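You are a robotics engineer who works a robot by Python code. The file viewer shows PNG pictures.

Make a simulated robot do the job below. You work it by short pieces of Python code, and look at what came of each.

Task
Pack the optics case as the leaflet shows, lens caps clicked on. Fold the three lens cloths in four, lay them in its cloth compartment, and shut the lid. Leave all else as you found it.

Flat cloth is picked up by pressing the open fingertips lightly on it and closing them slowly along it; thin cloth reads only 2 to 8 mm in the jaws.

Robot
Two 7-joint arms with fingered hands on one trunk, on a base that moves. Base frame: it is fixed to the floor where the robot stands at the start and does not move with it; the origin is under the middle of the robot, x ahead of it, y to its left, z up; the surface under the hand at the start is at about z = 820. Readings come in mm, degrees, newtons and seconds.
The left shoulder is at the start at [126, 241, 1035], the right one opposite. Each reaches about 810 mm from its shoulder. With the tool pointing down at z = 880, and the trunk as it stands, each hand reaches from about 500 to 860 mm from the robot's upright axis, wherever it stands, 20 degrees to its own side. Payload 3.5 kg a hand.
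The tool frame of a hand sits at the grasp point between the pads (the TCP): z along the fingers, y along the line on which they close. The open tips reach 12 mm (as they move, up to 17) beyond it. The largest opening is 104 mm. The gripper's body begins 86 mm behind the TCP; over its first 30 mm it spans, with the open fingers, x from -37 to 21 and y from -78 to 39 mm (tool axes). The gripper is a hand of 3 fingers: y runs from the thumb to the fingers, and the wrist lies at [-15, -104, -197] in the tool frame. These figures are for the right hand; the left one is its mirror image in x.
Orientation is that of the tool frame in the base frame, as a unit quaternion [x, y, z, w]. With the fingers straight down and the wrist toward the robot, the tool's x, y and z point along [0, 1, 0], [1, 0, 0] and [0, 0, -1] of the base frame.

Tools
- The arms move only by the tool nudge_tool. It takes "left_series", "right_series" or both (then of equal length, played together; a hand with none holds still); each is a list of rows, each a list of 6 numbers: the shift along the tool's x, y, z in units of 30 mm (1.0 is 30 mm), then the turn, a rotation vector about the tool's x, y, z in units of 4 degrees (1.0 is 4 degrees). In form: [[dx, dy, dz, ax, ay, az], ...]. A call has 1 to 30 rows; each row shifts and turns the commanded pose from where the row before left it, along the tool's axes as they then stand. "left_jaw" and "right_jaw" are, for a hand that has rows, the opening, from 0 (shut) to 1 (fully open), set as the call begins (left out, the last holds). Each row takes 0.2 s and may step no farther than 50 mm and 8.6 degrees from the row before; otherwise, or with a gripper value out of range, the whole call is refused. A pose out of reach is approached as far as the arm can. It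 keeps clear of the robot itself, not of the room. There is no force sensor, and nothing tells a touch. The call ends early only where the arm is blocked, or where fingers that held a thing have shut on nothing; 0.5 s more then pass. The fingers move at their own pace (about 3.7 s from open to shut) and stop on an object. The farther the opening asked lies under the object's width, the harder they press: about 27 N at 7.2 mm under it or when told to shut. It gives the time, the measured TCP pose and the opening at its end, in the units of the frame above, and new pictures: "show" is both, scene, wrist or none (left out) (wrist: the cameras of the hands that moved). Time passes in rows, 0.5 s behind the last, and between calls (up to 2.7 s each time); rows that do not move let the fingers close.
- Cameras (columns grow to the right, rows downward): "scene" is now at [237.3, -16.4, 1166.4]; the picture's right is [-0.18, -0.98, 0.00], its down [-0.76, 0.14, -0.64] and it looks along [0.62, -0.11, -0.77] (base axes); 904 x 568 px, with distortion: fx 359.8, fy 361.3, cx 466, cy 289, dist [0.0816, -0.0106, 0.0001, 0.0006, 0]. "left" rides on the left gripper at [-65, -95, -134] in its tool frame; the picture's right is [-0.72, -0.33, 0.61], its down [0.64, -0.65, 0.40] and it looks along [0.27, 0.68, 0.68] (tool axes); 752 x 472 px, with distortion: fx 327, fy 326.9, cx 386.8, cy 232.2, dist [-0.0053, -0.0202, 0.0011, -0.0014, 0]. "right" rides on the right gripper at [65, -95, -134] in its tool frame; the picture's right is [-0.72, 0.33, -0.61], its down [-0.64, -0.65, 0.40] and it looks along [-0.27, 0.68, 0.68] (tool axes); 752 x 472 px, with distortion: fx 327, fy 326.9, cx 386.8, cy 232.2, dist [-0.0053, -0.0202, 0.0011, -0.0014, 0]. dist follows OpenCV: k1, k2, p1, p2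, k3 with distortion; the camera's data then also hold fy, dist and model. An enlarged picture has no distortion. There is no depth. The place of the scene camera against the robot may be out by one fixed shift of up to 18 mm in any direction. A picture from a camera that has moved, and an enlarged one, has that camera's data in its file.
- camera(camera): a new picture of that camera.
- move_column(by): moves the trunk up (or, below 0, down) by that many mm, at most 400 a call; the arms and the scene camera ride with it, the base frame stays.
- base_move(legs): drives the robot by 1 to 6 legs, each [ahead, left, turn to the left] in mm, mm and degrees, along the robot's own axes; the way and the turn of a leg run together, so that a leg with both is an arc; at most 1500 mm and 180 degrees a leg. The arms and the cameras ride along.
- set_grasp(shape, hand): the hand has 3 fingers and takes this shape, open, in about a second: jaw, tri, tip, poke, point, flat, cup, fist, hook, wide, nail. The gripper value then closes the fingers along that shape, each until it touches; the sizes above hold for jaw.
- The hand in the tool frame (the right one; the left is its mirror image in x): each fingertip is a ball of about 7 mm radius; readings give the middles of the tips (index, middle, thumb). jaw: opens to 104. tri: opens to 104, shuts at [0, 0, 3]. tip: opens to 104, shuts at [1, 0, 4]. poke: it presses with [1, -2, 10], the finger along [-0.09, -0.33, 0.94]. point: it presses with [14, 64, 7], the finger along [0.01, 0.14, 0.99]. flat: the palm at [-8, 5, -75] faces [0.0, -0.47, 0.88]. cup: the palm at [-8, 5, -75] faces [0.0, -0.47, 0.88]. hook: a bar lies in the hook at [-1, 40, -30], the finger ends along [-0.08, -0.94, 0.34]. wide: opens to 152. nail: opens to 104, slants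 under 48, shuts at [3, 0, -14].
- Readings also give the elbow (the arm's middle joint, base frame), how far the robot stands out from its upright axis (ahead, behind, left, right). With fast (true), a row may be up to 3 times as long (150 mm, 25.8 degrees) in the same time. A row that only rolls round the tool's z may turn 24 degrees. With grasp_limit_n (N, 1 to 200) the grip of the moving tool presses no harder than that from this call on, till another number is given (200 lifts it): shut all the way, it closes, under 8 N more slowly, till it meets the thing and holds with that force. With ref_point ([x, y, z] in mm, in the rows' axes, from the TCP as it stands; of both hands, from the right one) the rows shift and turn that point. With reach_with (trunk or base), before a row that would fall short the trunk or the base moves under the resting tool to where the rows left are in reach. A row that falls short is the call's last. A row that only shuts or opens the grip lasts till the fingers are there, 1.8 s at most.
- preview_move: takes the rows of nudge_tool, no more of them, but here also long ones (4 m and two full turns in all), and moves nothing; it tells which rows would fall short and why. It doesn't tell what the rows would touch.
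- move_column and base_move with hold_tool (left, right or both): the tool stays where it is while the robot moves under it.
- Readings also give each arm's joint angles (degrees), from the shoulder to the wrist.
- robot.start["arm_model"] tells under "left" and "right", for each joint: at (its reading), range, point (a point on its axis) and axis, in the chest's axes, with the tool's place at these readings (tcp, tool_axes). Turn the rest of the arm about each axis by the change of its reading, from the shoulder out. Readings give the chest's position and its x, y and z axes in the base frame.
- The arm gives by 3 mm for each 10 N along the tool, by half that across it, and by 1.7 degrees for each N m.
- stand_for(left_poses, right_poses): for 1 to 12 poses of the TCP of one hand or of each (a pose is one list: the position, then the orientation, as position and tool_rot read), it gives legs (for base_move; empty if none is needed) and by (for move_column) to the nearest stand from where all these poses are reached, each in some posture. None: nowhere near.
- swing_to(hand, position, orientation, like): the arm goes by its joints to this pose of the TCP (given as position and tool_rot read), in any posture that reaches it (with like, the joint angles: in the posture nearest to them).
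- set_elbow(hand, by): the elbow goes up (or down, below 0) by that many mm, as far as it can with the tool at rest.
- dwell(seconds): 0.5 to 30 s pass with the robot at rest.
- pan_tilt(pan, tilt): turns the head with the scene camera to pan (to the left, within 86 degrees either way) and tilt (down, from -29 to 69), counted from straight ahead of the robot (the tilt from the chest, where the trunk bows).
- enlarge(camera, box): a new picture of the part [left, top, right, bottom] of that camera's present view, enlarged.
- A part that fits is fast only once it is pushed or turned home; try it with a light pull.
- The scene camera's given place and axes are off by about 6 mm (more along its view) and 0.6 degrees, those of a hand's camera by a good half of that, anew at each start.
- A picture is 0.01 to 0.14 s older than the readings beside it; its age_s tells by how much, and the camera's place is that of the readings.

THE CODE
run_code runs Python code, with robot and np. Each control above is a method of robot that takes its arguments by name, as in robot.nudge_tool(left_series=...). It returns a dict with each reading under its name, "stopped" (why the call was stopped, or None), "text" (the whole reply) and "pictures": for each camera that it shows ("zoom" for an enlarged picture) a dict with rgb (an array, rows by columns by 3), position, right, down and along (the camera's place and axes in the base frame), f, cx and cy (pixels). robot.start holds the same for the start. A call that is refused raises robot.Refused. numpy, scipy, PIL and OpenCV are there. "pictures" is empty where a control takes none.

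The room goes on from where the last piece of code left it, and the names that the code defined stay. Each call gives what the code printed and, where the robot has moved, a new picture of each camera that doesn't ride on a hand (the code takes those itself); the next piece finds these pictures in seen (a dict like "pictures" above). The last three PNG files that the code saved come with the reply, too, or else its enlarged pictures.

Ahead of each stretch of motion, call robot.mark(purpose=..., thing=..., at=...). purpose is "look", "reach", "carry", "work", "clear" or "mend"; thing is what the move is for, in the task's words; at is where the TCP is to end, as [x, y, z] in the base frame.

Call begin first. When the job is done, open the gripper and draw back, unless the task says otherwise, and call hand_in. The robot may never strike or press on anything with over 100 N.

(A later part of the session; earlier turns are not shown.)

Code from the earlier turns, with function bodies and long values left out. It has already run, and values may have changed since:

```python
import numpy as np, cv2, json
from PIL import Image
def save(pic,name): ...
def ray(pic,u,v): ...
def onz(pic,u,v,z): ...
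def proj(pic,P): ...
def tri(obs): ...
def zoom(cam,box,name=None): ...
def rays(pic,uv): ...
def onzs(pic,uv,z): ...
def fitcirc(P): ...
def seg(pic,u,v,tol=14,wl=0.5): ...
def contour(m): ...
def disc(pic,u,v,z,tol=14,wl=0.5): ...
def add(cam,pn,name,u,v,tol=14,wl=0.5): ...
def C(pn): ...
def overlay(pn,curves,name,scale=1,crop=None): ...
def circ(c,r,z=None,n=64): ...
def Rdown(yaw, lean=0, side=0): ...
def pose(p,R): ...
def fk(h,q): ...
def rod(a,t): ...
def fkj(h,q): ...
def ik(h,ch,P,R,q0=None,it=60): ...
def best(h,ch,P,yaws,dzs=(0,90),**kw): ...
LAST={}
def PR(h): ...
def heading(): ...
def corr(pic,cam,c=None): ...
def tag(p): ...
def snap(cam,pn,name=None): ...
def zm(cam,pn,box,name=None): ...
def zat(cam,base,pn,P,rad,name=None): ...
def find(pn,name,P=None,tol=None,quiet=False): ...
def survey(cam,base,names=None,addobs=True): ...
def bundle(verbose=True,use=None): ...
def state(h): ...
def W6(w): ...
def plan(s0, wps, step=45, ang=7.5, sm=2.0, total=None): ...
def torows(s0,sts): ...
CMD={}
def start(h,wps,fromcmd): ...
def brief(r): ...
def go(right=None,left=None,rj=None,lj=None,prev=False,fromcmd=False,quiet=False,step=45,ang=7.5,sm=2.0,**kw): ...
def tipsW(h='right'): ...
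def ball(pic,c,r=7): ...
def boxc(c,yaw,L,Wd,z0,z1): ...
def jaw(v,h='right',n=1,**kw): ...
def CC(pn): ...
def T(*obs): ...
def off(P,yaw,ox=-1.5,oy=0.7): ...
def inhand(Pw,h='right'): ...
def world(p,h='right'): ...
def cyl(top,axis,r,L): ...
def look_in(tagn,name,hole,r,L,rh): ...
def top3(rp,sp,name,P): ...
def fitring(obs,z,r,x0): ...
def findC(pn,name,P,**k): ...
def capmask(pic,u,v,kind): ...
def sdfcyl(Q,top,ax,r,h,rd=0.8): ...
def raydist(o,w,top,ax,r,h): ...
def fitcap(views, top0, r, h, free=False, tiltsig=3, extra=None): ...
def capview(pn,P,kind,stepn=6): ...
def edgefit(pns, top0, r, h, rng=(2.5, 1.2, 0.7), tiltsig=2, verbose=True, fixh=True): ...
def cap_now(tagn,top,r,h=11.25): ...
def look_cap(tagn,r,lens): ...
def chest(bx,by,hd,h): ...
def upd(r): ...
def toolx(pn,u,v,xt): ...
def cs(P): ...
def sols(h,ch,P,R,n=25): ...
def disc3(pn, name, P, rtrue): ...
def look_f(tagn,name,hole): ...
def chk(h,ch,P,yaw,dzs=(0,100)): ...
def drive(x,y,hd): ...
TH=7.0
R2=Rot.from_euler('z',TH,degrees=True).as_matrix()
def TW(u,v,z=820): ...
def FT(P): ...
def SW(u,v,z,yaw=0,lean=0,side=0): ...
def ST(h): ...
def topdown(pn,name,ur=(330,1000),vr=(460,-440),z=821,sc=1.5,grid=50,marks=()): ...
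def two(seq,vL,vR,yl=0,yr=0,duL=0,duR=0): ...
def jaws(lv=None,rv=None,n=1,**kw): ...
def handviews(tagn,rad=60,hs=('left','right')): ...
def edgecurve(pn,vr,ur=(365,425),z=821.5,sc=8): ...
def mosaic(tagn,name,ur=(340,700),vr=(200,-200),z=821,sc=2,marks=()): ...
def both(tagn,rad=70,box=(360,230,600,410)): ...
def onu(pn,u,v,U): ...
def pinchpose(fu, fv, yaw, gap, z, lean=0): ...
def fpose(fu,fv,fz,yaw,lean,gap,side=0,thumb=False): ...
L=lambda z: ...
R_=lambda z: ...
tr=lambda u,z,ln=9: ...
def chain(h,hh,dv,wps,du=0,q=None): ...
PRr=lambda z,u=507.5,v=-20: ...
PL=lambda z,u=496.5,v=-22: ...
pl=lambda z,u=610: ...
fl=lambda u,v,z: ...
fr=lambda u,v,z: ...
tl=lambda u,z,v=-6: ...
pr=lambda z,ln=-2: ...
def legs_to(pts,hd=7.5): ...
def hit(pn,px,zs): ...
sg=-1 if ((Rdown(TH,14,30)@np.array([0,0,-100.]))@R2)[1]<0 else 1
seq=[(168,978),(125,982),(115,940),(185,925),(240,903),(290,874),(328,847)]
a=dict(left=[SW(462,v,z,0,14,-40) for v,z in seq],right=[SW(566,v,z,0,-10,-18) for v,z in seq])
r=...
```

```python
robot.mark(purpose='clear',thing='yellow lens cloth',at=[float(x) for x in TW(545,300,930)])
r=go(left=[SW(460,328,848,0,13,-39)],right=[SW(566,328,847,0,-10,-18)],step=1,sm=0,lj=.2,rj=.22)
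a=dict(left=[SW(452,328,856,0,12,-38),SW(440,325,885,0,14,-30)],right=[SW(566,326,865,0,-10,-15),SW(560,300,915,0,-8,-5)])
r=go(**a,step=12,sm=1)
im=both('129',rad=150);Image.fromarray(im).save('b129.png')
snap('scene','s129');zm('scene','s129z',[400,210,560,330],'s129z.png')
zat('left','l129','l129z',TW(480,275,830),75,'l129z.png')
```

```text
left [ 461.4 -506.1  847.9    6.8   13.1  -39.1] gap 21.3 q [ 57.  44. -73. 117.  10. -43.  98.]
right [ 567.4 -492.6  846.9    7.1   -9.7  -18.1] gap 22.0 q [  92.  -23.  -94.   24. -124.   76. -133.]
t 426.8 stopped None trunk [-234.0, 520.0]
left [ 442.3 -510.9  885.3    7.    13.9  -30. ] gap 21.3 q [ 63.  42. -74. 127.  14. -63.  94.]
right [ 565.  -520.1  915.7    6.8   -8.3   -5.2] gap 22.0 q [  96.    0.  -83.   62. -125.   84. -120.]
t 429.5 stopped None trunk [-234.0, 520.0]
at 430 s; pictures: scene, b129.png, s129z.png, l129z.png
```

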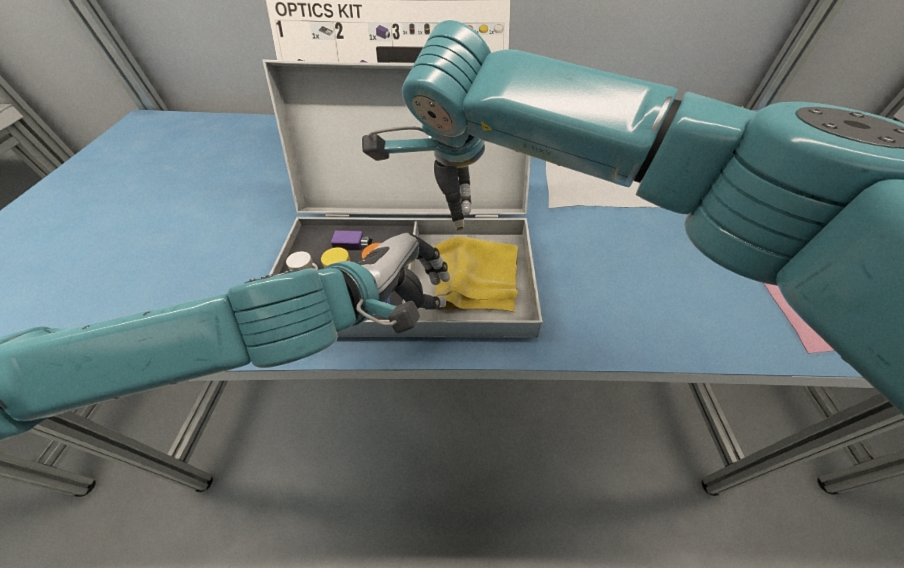

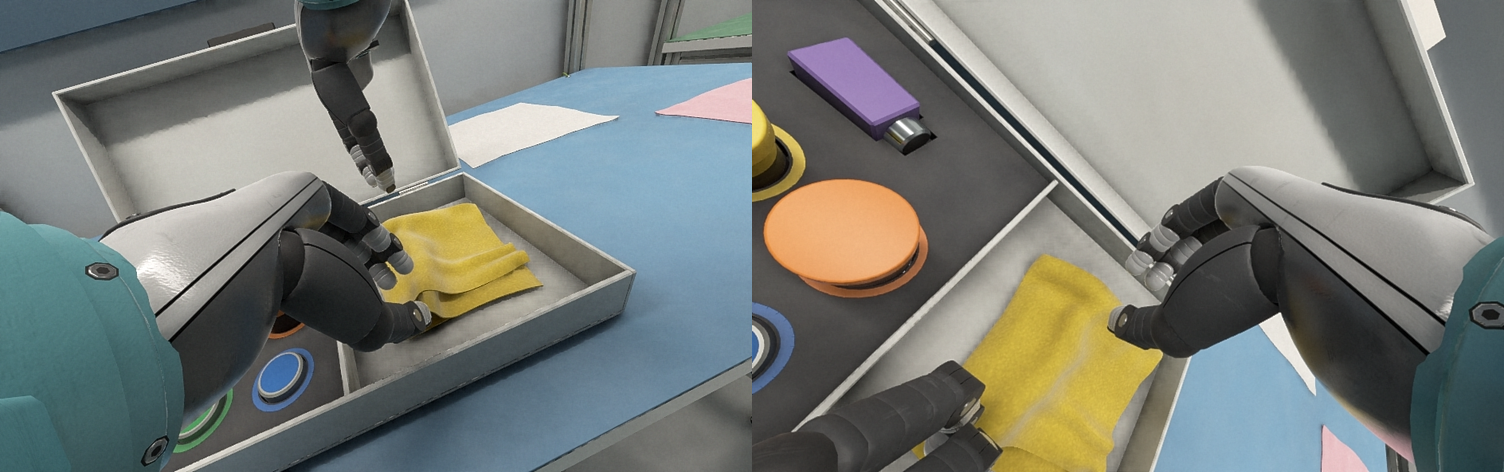

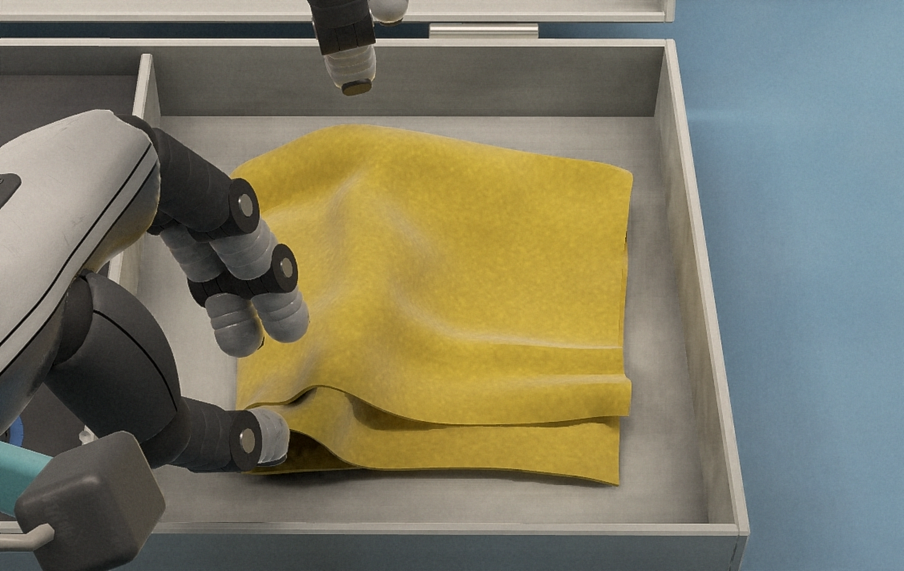

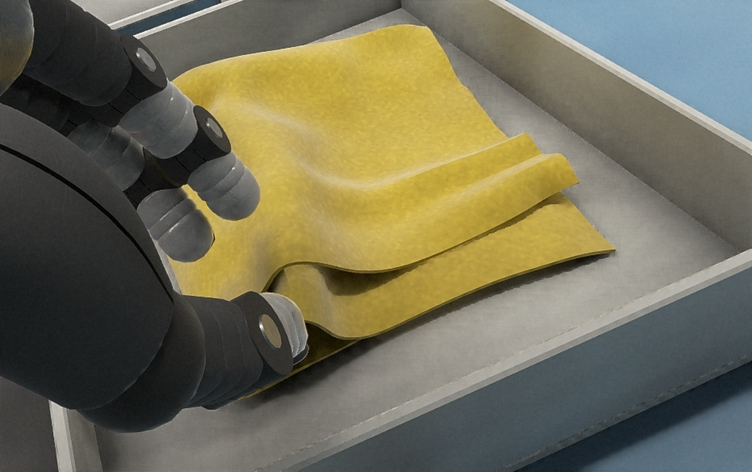

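```python
tl=lambda u,v,z:fpose(u,v,z,0,17,21,thumb=True);fr=lambda u,v,z:fpose(u,v,z,0,-14,22)
a=dict(left=[tl(440,275,872),tl(446,250,850),(tl(446,250,840),5),(tl(446,250,833.4),2.5)],right=[fr(555,265,880),fr(552,252,856),(fr(552,252,843),6),(fr(552,252,835.2),2.5)])
r=go(**a,prev=True,step=16,sm=1)
if 'every row' in r['text']:
    robot.mark(purpose='work',thing='yellow lens cloth (even the edges)',at=[float(x) for x in fr(552,252,836)[:3]])
    r=go(**a,step=16,sm=1)
    print([FT(t).round(1) for t in tipsW('left')],[FT(t).round(1) for t in tipsW('right')])
    im=both('130',rad=110);Image.fromarray(im).save('b130.png')
```

```text
12 rows: every row is in reach
left fingertips at the last pose, as now bent (base frame): [[492.0, -586.0, 842.0], [490.0, -569.0, 842.0], [457.0, -585.0, 833.0]]
right fingertips at the last pose, as now bent (base frame): [[563.0, -563.0, 835.0], [565.0, -580.0, 835.0], [527.0, -574.0, 845.0]]
left [ 474.2 -583.   842.6    6.9   17.1    0.1] gap 21.3 q [ 72.   9. -87. 103.   7. -94.  88.]
right [ 546.1 -571.6  845.     6.9  -14.     0.2] gap 22.0 q [  87.   12.  -83.   74. -124.   79. -117.]
t 432.1 stopped None trunk [-234.0, 520.0]
[array([479.9, 243.5, 844.3]), array([480.2, 260.6, 842.9]), array([445.9, 250.2, 834.4])] [array([552. , 257.8, 836.8]), array([551.8, 241.3, 836.8]), array([516. , 252.3, 846.3])]
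at 432 s; pictures: scene, b130.png
```

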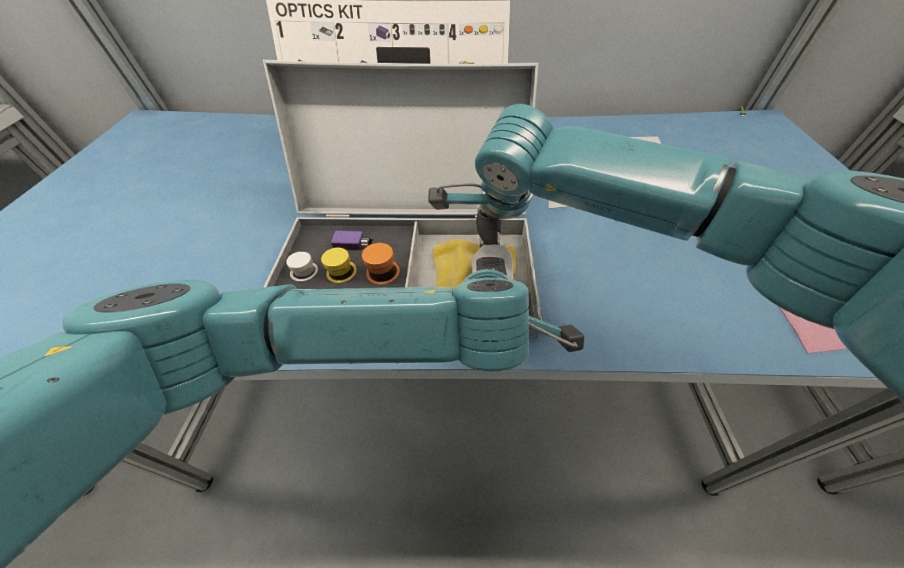

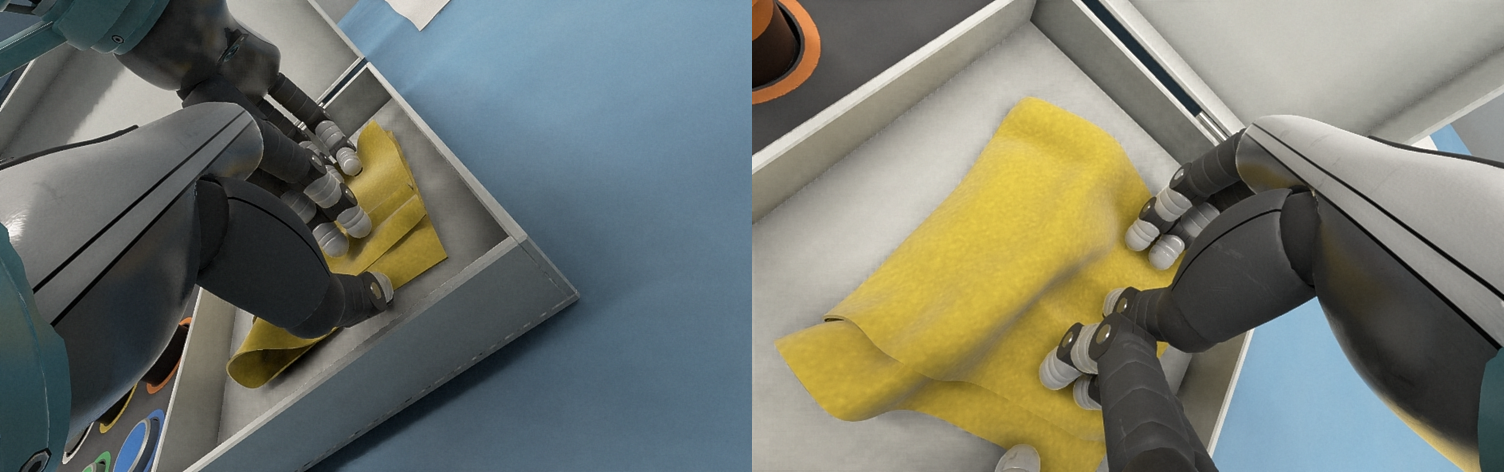

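```python
r=go(left=[tl(451,271,833.4)],right=[fr(550,276,835.2)],step=6,fromcmd=True)
im=both('131',rad=110);Image.fromarray(im).save('b131.png')
zat('left','l131','l131z',TW(490,235,830),55,'l131z.png')
```

```text
left [ 474.6 -562.8  842.5    7.2   17.5   -0.2] gap 21.3 q [ 71.  13. -87. 106.   7. -94.  87.]
right [ 543.5 -549.6  844.5    6.7  -14.5    0.2] gap 22.6 q [  88.    8.  -84.   69. -124.   79. -117.]
t 434.0 stopped None trunk [-234.0, 520.0]
at 434 s; pictures: scene, b131.png, l131z.png
```

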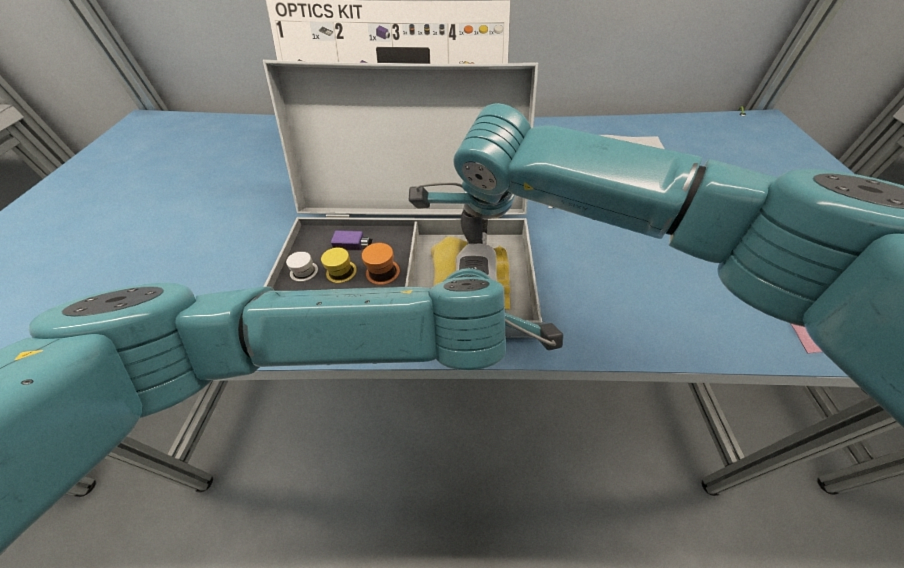

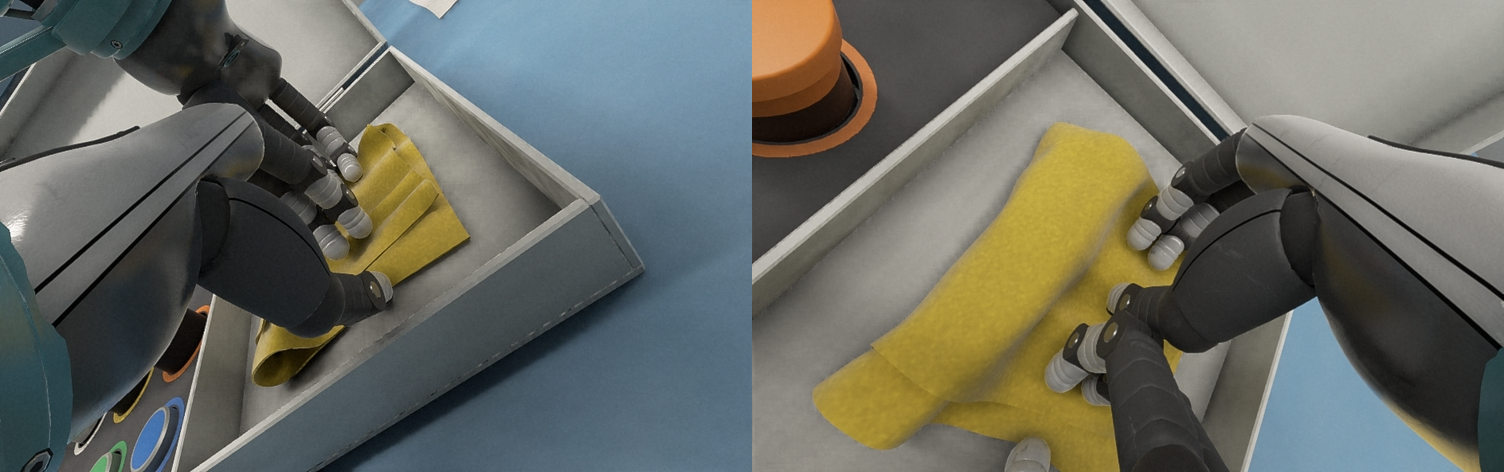

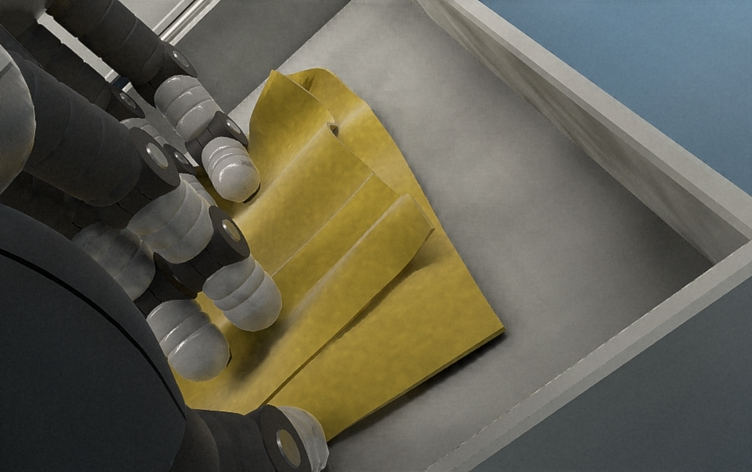

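```python
a=dict(left=[tl(451,271,862),tl(455,330,868),(tl(455,333,838),8),tl(455,333,865),SW(462,315,900,0,15)],right=[fr(550,276,862),fr(548,330,868),(fr(548,333,838.5),8),fr(548,333,865),SW(545,305,910,0,-10)])
r=go(**a,prev=True,step=20,sm=.5,fromcmd=True)
if 'every row' in r['text']:
    robot.mark(purpose='work',thing='yellow lens cloth (press the fold)',at=[float(x) for x in fr(548,333,838.5)[:3]])
    r=go(left=a['left'][:3],right=a['right'][:3],step=20,sm=.5,fromcmd=True)
    print([FT(t).round(1) for t in tipsW('left')],[FT(t).round(1) for t in tipsW('right')])
    robot.mark(purpose='clear',thing='yellow lens cloth',at=[float(x) for x in TW(545,160,930)])
    b=dict(left=[tl(455,333,868),SW(470,350,920,0,10),SW(520,380,950,0,0)],right=[fr(548,333,868),SW(545,290,925,0,-8),SW(560,160,945,0,-5)])
    r=go(**b,prev=True,step=30,fromcmd=True)
    if 'every row' in r['text']: r=go(**b,step=30,fromcmd=True)
    snap('scene','s132');zm('scene','s132z',[400,210,560,330],'s132z.png')
    snap('left','l132');zat('left','l132','l132z',TW(500,285,830),90,'l132z.png')
    snap('right','r132');zat('right','r132','r132z',TW(500,285,830),90,'r132z.png')
```

```text
12 rows: every row is in reach
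left fingertips at the last pose, as now bent (base frame): [[484.0, -522.0, 901.0], [479.0, -505.0, 901.0], [449.0, -520.0, 893.0]]
right fingertips at the last pose, as now bent (base frame): [[567.0, -510.0, 903.0], [568.0, -527.0, 903.0], [533.0, -520.0, 911.0]]
left [ 471.3 -498.4  845.3    7.2   17.3   -0.1] gap 21.3 q [ 71.  25. -86. 115.   8. -90.  86.]
right [ 533.6 -492.8  847.3    7.   -14.5    0.4] gap 22.6 q [  90.   -2.  -87.   59. -121.   77. -116.]
t 436.4 stopped None trunk [-234.0, 520.0]
[array([488.1, 328. , 846. ]), array([488.7, 344.9, 846.5]), array([453.8, 333.6, 837.1])] [array([549.3, 337.7, 838.2]), array([550.3, 320.4, 839.4]), array([513.9, 331.7, 848.7])]
10 rows: every row is in reach
left fingertips at the last pose, as now bent (base frame): [[534.0, -450.0, 946.0], [532.0, -433.0, 946.0], [497.0, -449.0, 947.0]]
right fingertips at the last pose, as now bent (base frame): [[600.0, -652.0, 938.0], [602.0, -669.0, 939.0], [563.0, -662.0, 943.0]]
left [ 515.1 -446.5  950.6    6.8   -0.    -0.2] gap 20.7 q [ 85.  27. -68. 102.  44. -92.  64.]
right [ 582.  -660.2  944.2    7.2   -4.9    0.3] gap 21.3 q [  98.   30.  -83.   88. -120.   78. -119.]
t 438.9 stopped None trunk [-234.0, 520.0]
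at 439 s; pictures: scene, s132z.png, l132z.png, r132z.png
```

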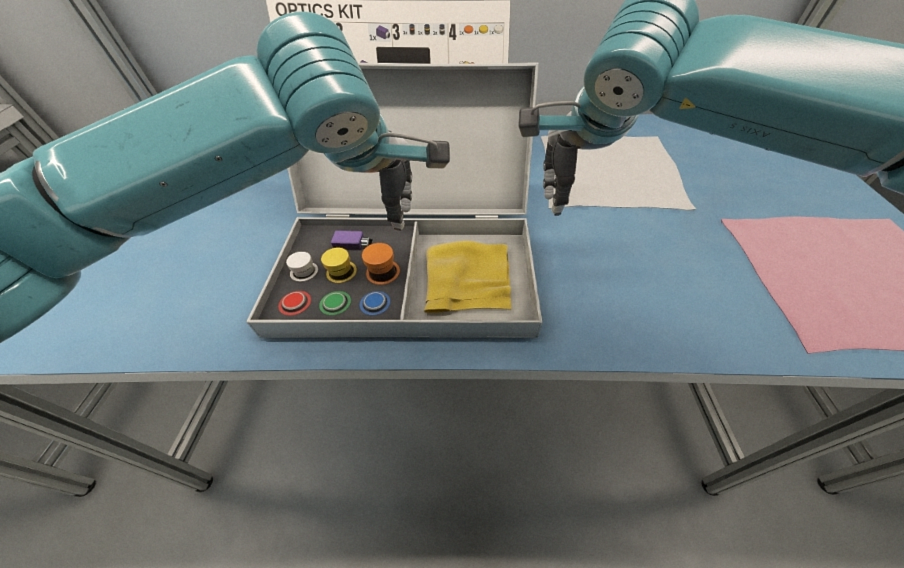

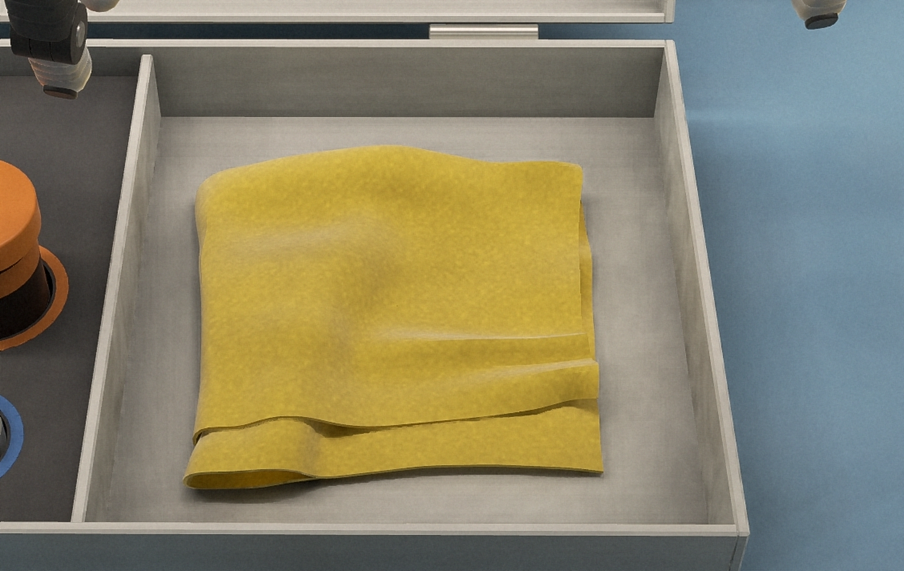

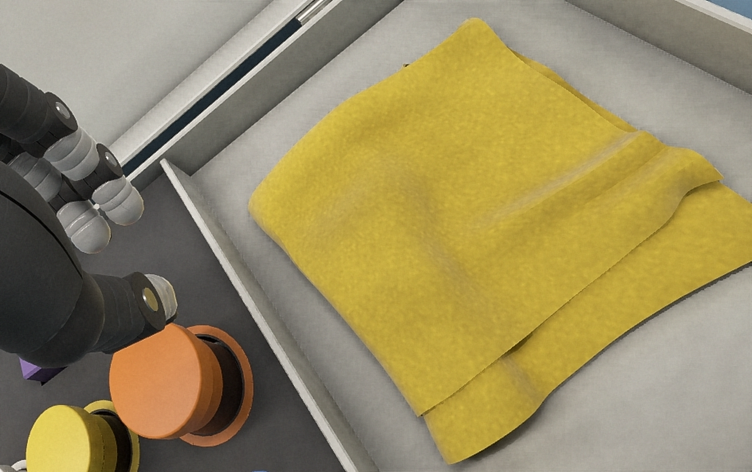

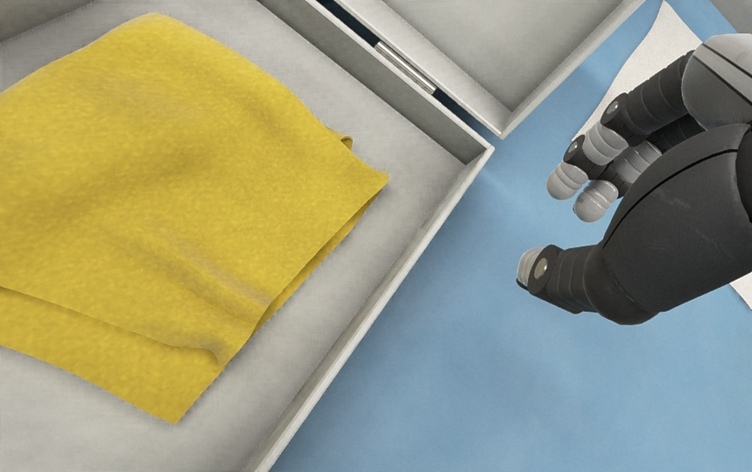

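```python
snap('scene','s133','a.png')
topdown('s133','b.png',ur=(330,1050),vr=(600,-480),z=821,sc=1.1,grid=50)
print({k:v for k,v in LAST.items()})
```

```text
{'stopped': None, 'clock': 438.9, 'left_position': [515.1, -446.5, 950.6], 'left_tool_rot': [0.664, 0.748, -0.001, 0.001], 'left_finger_gap': 20.7, 'left_shape': 'jaw', 'left_fingertips': [[-5.9, 17.5, 4.7], [11.0, 16.9, 4.2], [-0.2, -17.9, 3.0]], 'left_joint angles': [85.1, 26.8, -67.8, 101.6, 44.5, -92.0, 63.9], 'left_elbow': [263.0, -218.0, 1071.0], 'right_position': [582.0, -660.2, 944.2], 'right_tool_rot': [0.661, 0.749, -0.03, -0.03], 'right_finger_gap': 21.3, 'right_shape': 'jaw', 'right_fingertips': [[5.9, 18.5, 4.7], [-11.4, 19.2, 3.1], [-0.4, -19.7, 4.2]], 'right_joint angles': [97.8, 29.6, -83.3, 88.5, -120.3, 78.4, -119.3], 'right_elbow': [359.0, -929.0, 1126.0], 'trunk travel left (down, up)': [-234.0, 520.0], 'robot x, y, heading': [-46.9, -615.8, 7.4], 'stands out': [680.0, 240.0, 420.0, 430.0], 'chest position': [17.9, -606.1, 1140.3], 'chest axes': [[0.9742, 0.1278, -0.186], [-0.1301, 0.9915, 0.0], [0.1845, 0.0242, 0.9825]], 'head pan, tilt': [0.1, 49.9], "left joints allow a turn about the tool's z of": [210.0, -120.0], "right joints allow a turn about the tool's z of": [0.0, -40.0], 'stopped in row 9 (right hand)': 'the held thing left the tool; the commanded pose is now the measured one', 'right hand out of reach, approached as far as the arm can': 'row 7 (row 7: joint 5 at its end (1 is at the shoulder); short by 7.0 mm and 1.0 degrees)'}
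at 439 s; pictures: a.png, b.png
```

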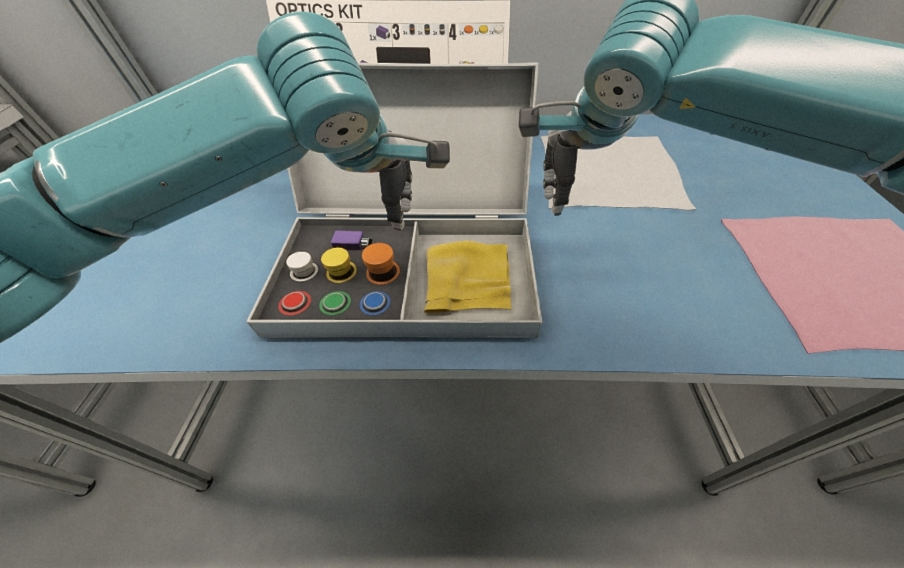

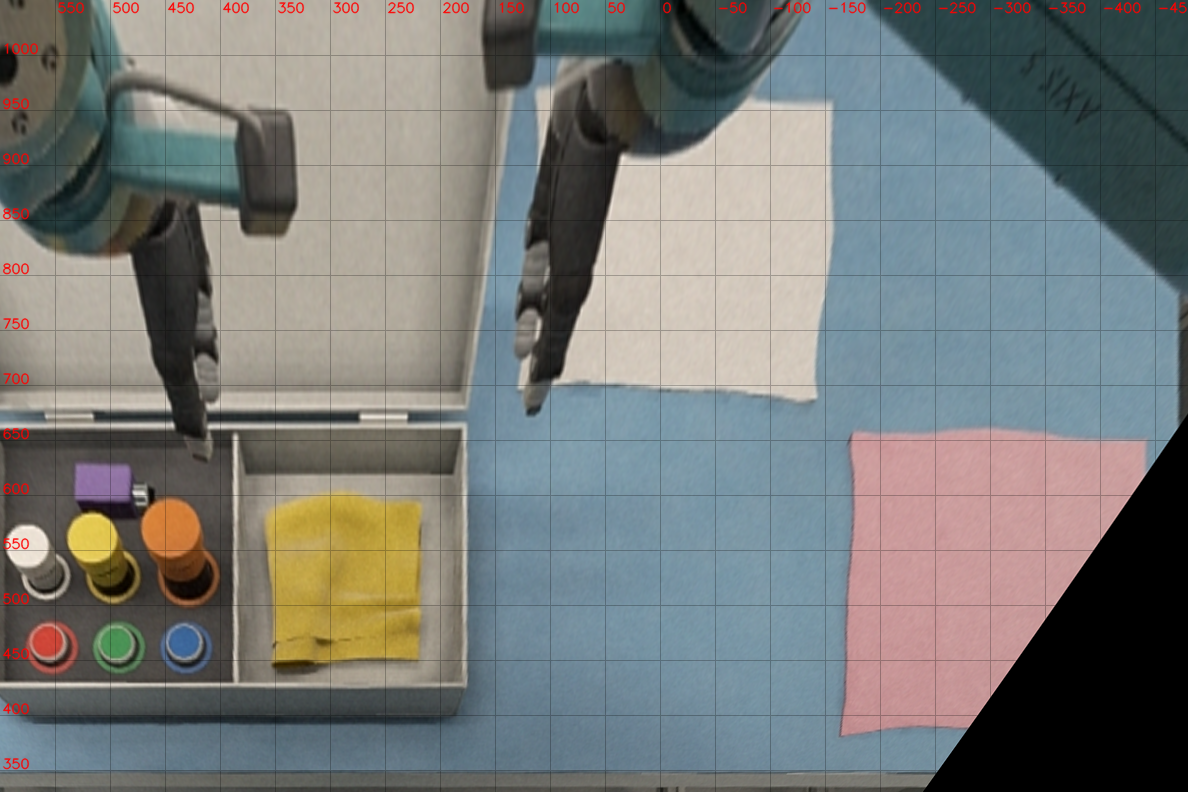

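```python
for du in (0,-30,30):
  for h,v in(('left',104),('right',-118)):
    print(du,h,chain(h,100,-7,[SW(u,v,831,0,0) for u in (500,540,580,620,660,700,720,760,800,830)],du=du))
for hh in (0,40):
  for h,v in(('left',104),('right',-118)):
    print('h',hh,h,chain(h,hh,-7,[SW(u,v,831,0,0) for u in (660,700,720,760,800,830)],du=30))
print(legs_to([(0,-7)]))
```

```text
0 left [(27, 117), (35, 108), (39, 98), (43, 86), (43, 73), (36, 57), (31, 46), (-61, 4), (-240, 2), (-266, 34)]
0 right [(22, 119), (25, 110), (28, 100), (32, 89), (38, 76), (40, 60), (36, 50), (-7, 5), (-126, 3), (-163, 27)]
-30 left [(33, 110), (38, 100), (42, 89), (44, 77), (38, 61), (28, 39), (-2, 12), (-223, 4), (-604, 29), (-544, 109)]
-30 right [(24, 112), (27, 102), (31, 91), (36, 79), (41, 64), (33, 44), (25, 26), (-168, 2), (-445, 2), (-312, 44)]
30 left [(20, 123), (29, 115), (36, 105), (40, 95), (44, 83), (41, 70), (38, 61), (28, 39), (-41, 32), (-137, 2)]
30 right [(19, 125), (23, 116), (26, 107), (29, 97), (33, 86), (39, 72), (41, 64), (33, 44), (-123, 2), (-318, 2)]
h 0 left [(36, 99), (39, 87), (40, 81), (40, 66), (31, 46), (-2, 13)]
h 0 right [(42, 101), (45, 90), (46, 83), (44, 69), (36, 50), (23, 26)]
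h 40 left [(39, 93), (42, 81), (44, 74), (37, 58), (25, 31), (-49, 19)]
h 40 right [(38, 95), (42, 84), (44, 77), (40, 61), (30, 38), (-200, 2)]
[[56.40096992722118, -287.8910905228735, 0.09999999999999964]]
at 439 s; pictures: none, as the robot has not moved
```

```python
robot.mark(purpose='reach',thing='white lens cloth',at=[float(x) for x in TW(700,104,832)])
r=upd(robot.base_move(legs=legs_to([(0,-7)])));CMD.clear();brief(r)
print(FT([*LAST['robot x, y, heading'][:2],0]),LAST['robot x, y, heading'],ST('left'),ST('right'))
snap('scene','s134','a.png')
topdown('s134','b.png',ur=(330,1000),vr=(250,-480),z=821,sc=1.4,grid=50)
snap('left','l134');snap('right','r134')
mosaic('134','c.png',ur=(600,1000),vr=(200,-200),sc=1.6)
```

```text
left [ 607.3 -725.8  950.3    6.6   -0.     0. ] gap 20.7 q [ 85.  27. -68. 102.  44. -92.  64.]
right [ 673.1 -939.9  943.8    6.8   -4.9    0.3] gap 21.3 q [  98.   30.  -83.   88. -120.   78. -119.]
t 441.2 stopped None trunk [-234.0, 520.0]
[ 1.2 -3.4  0. ] [47.1, -890.2, 7.0] [577.3  91.5 950.3  -0.4  -0.    0. ] [ 616.5 -129.   943.8   -0.2   -4.9    0.3]
at 441 s; pictures: scene, a.png, b.png, c.png
```

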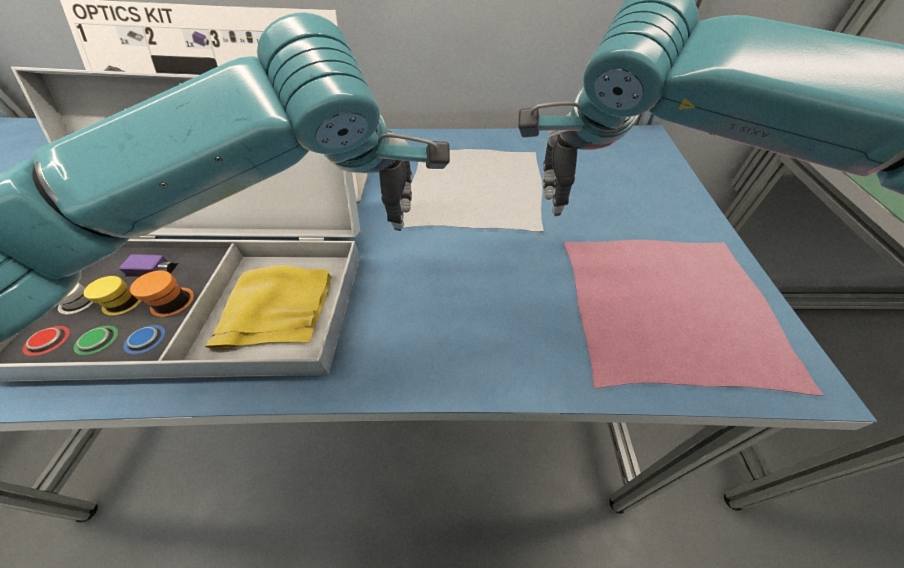

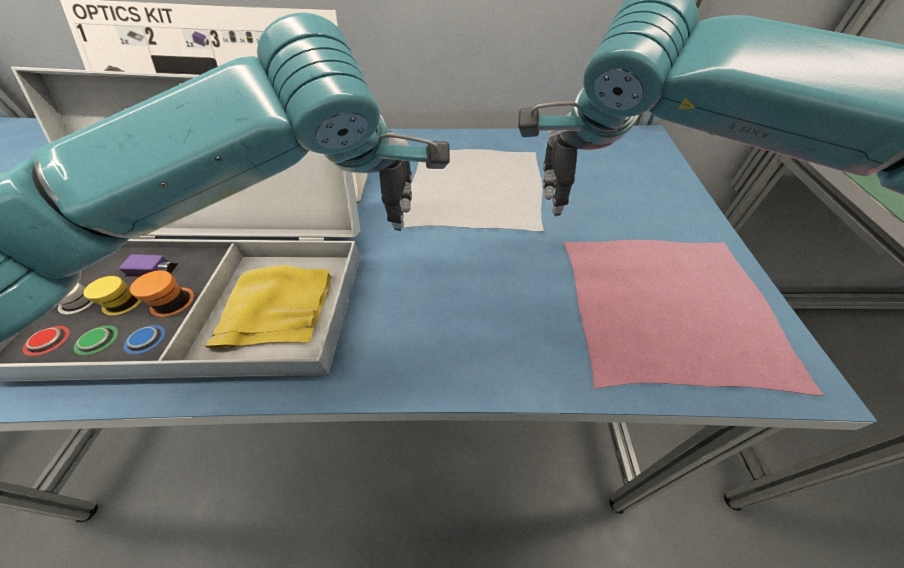

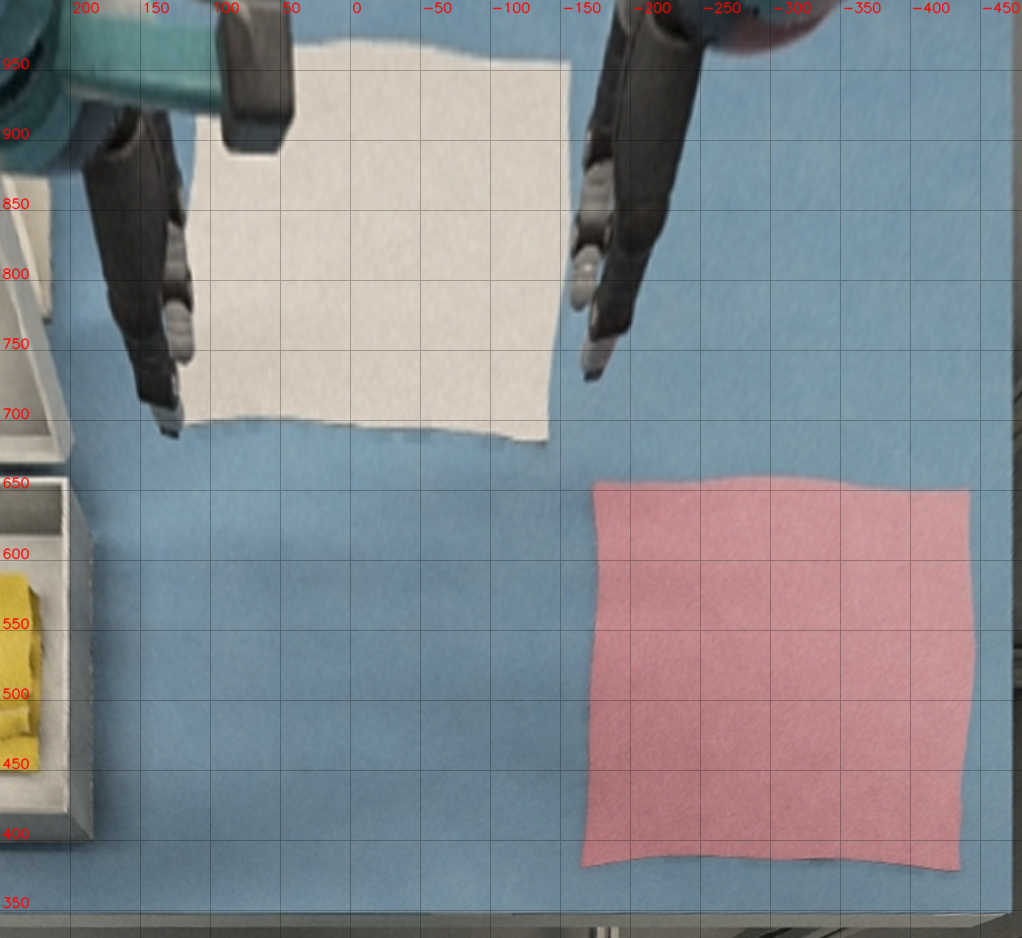

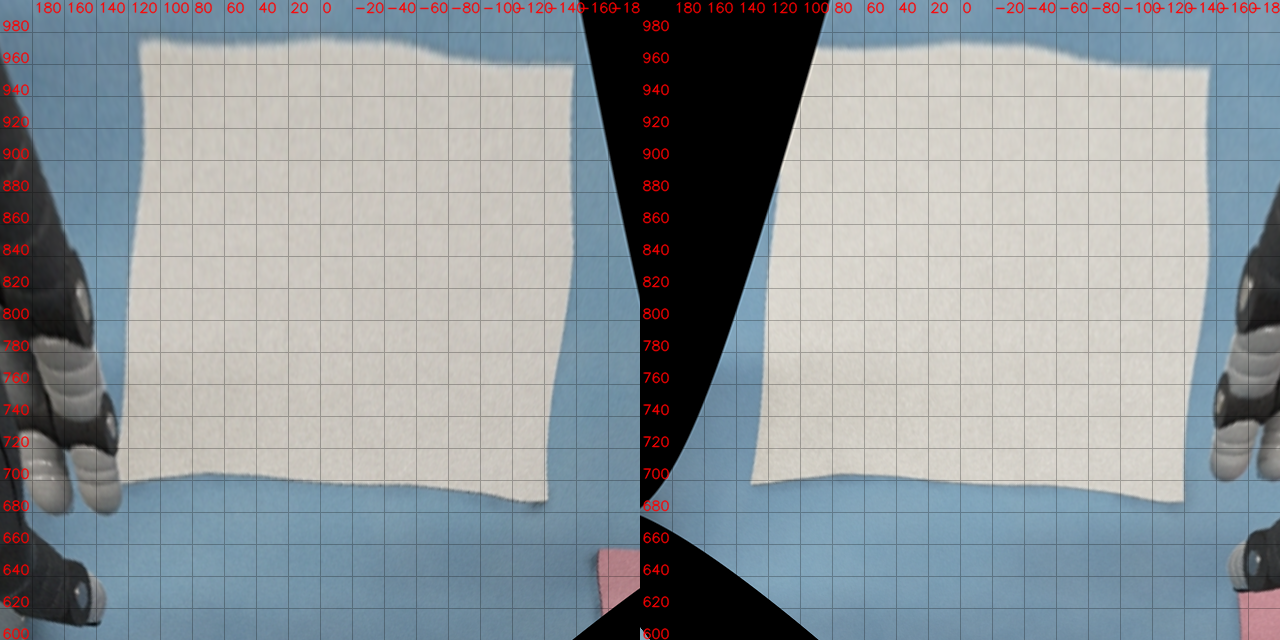

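```python
g=44
Lw=[fpose(715,98,860,0,-4,g),(fpose(724,98,835,0,-4,g),25),(fpose(724,98,826.8,0,-4,g),6)]
Rw=[fpose(703,-110,860,0,-4,g),(fpose(712,-110,835,0,-4,g),25),(fpose(712,-110,826.8,0,-4,g),6)]
r=go(left=Lw,right=Rw,prev=True)
if 'every row' in r['text']:
    r=go(left=Lw,right=Rw,lj=g/104,rj=g/104)
    for h in('left','right'): print(h,[FT(t).round(1) for t in tipsW(h)],FT(CMD[h][:3]),ST(h))
    Image.fromarray(both('135')).save('a.png')
```

```text
8 rows: every row is in reach
left fingertips at the last pose, as now bent (base frame): [[742.0, -708.0, 827.0], [739.0, -692.0, 828.0], [705.0, -707.0, 831.0]]
right fingertips at the last pose, as now bent (base frame): [[755.0, -904.0, 827.0], [757.0, -921.0, 828.0], [717.0, -915.0, 831.0]]
left [ 723.2 -705.7  834.2    7.1   -3.7   -0. ] gap 43.3 q [ 81.  10. -69.  53.  42. -66.  43.]
right [ 737.9 -913.6  834.8    6.7   -3.7   -0.1] gap 41.0 q [  89.   16.  -88.   60. -126.   61. -127.]
t 443.3 stopped None trunk [-234.0, 520.0]
left [array([724.5,  91.5, 828.6]), array([724.3, 108.6, 828.4]), array([664.2,  97.6, 833.2])] [695.1  98.  832.8] [694.7  97.4 834.2   0.1  -3.7  -0. ]
right [array([ 711. , -105. ,  828.8]), array([ 711.9, -122. ,  829.4]), array([ 653.1, -110.2,  832.7])] [ 683.1 -110.   832.8] [ 684.  -110.8  834.8   -0.3   -3.7   -0.1]
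at 443 s; pictures: scene, a.png
```

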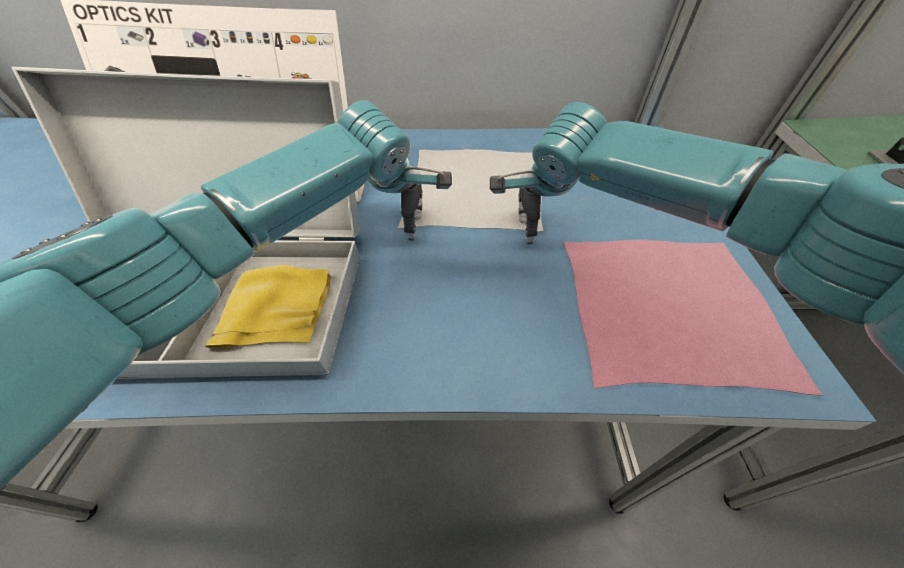

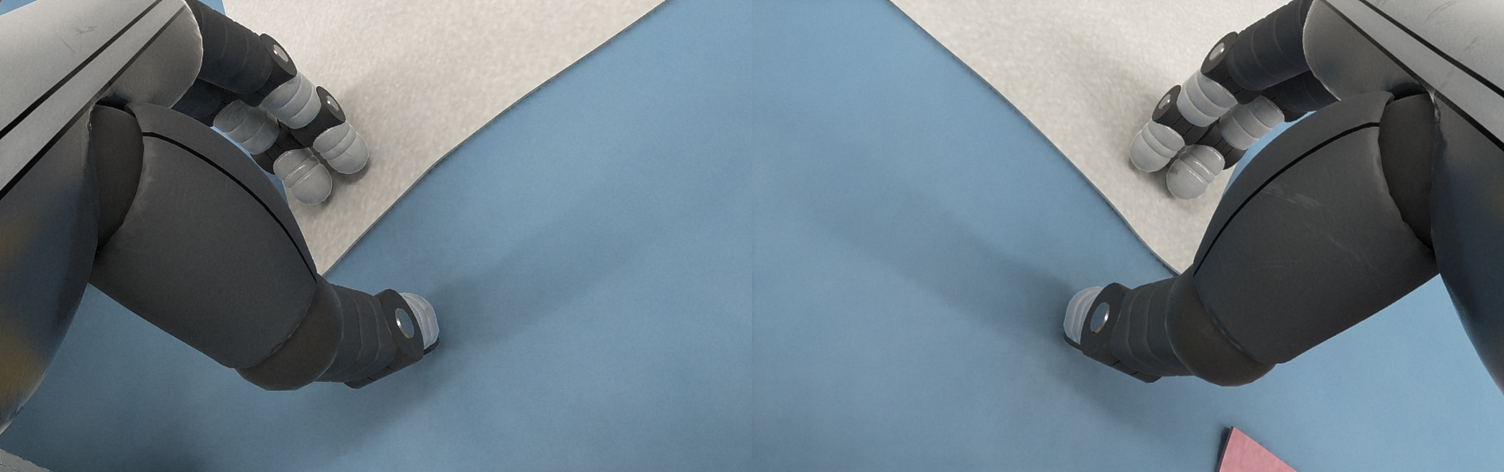

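```python
robot.mark(purpose='work',thing='white lens cloth: draw it near',at=[float(x) for x in TW(465,98,833)])
Lw=[(fpose(492,98,827.0,0,-4,g),20)]
Rw=[(fpose(492,-110,827.2,0,-4,g),20)]
r=go(left=Lw,right=Rw,prev=True,fromcmd=True)
if 'every row' in r['text']:
    r=go(left=Lw,right=Rw,fromcmd=True)
    for h in('left','right'): print(h,[FT(t).round(1) for t in tipsW(h)],FT(CMD[h][:3]),ST(h))
    both('136');mosaic('136','c.png',ur=(420,800),vr=(200,-200),sc=1.8)
    snap('scene','s136');topdown('s136','b.png',ur=(400,800),vr=(200,-200),z=821,sc=2,grid=20)
```

```text
14 rows: every row is in reach
left fingertips at the last pose, as now bent (base frame): [[523.0, -735.0, 827.0], [521.0, -718.0, 827.0], [463.0, -736.0, 832.0]]
right fingertips at the last pose, as now bent (base frame): [[545.0, -930.0, 828.0], [548.0, -946.0, 828.0], [488.0, -943.0, 832.0]]
left [ 493.7 -733.1  834.6    7.2   -3.7   -0. ] gap 44.1 q [ 68.  34. -75. 123.  32. -94.  78.]
right [ 518.8 -940.   835.     6.7   -3.9   -0.1] gap 43.1 q [  84.   37.  -93.  123. -141.   86.  -90.]
t 446.7 stopped None trunk [-234.0, 520.0]
left [array([493.9,  92.4, 828.5]), array([491.7, 108.9, 828.6]), array([433.1,  98.3, 833.6])] [463.1  98.  833. ] [463.6  98.1 834.6   0.2  -3.7  -0. ]
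right [array([ 492.3, -104.5,  829.1]), array([ 493. , -121.3,  829.3]), array([ 432.4, -109.7,  833. ])] [ 463.1 -110.   833.2] [ 463.3 -110.3  835.    -0.3   -3.9   -0.1]
at 447 s; pictures: scene, c.png, b.png
```

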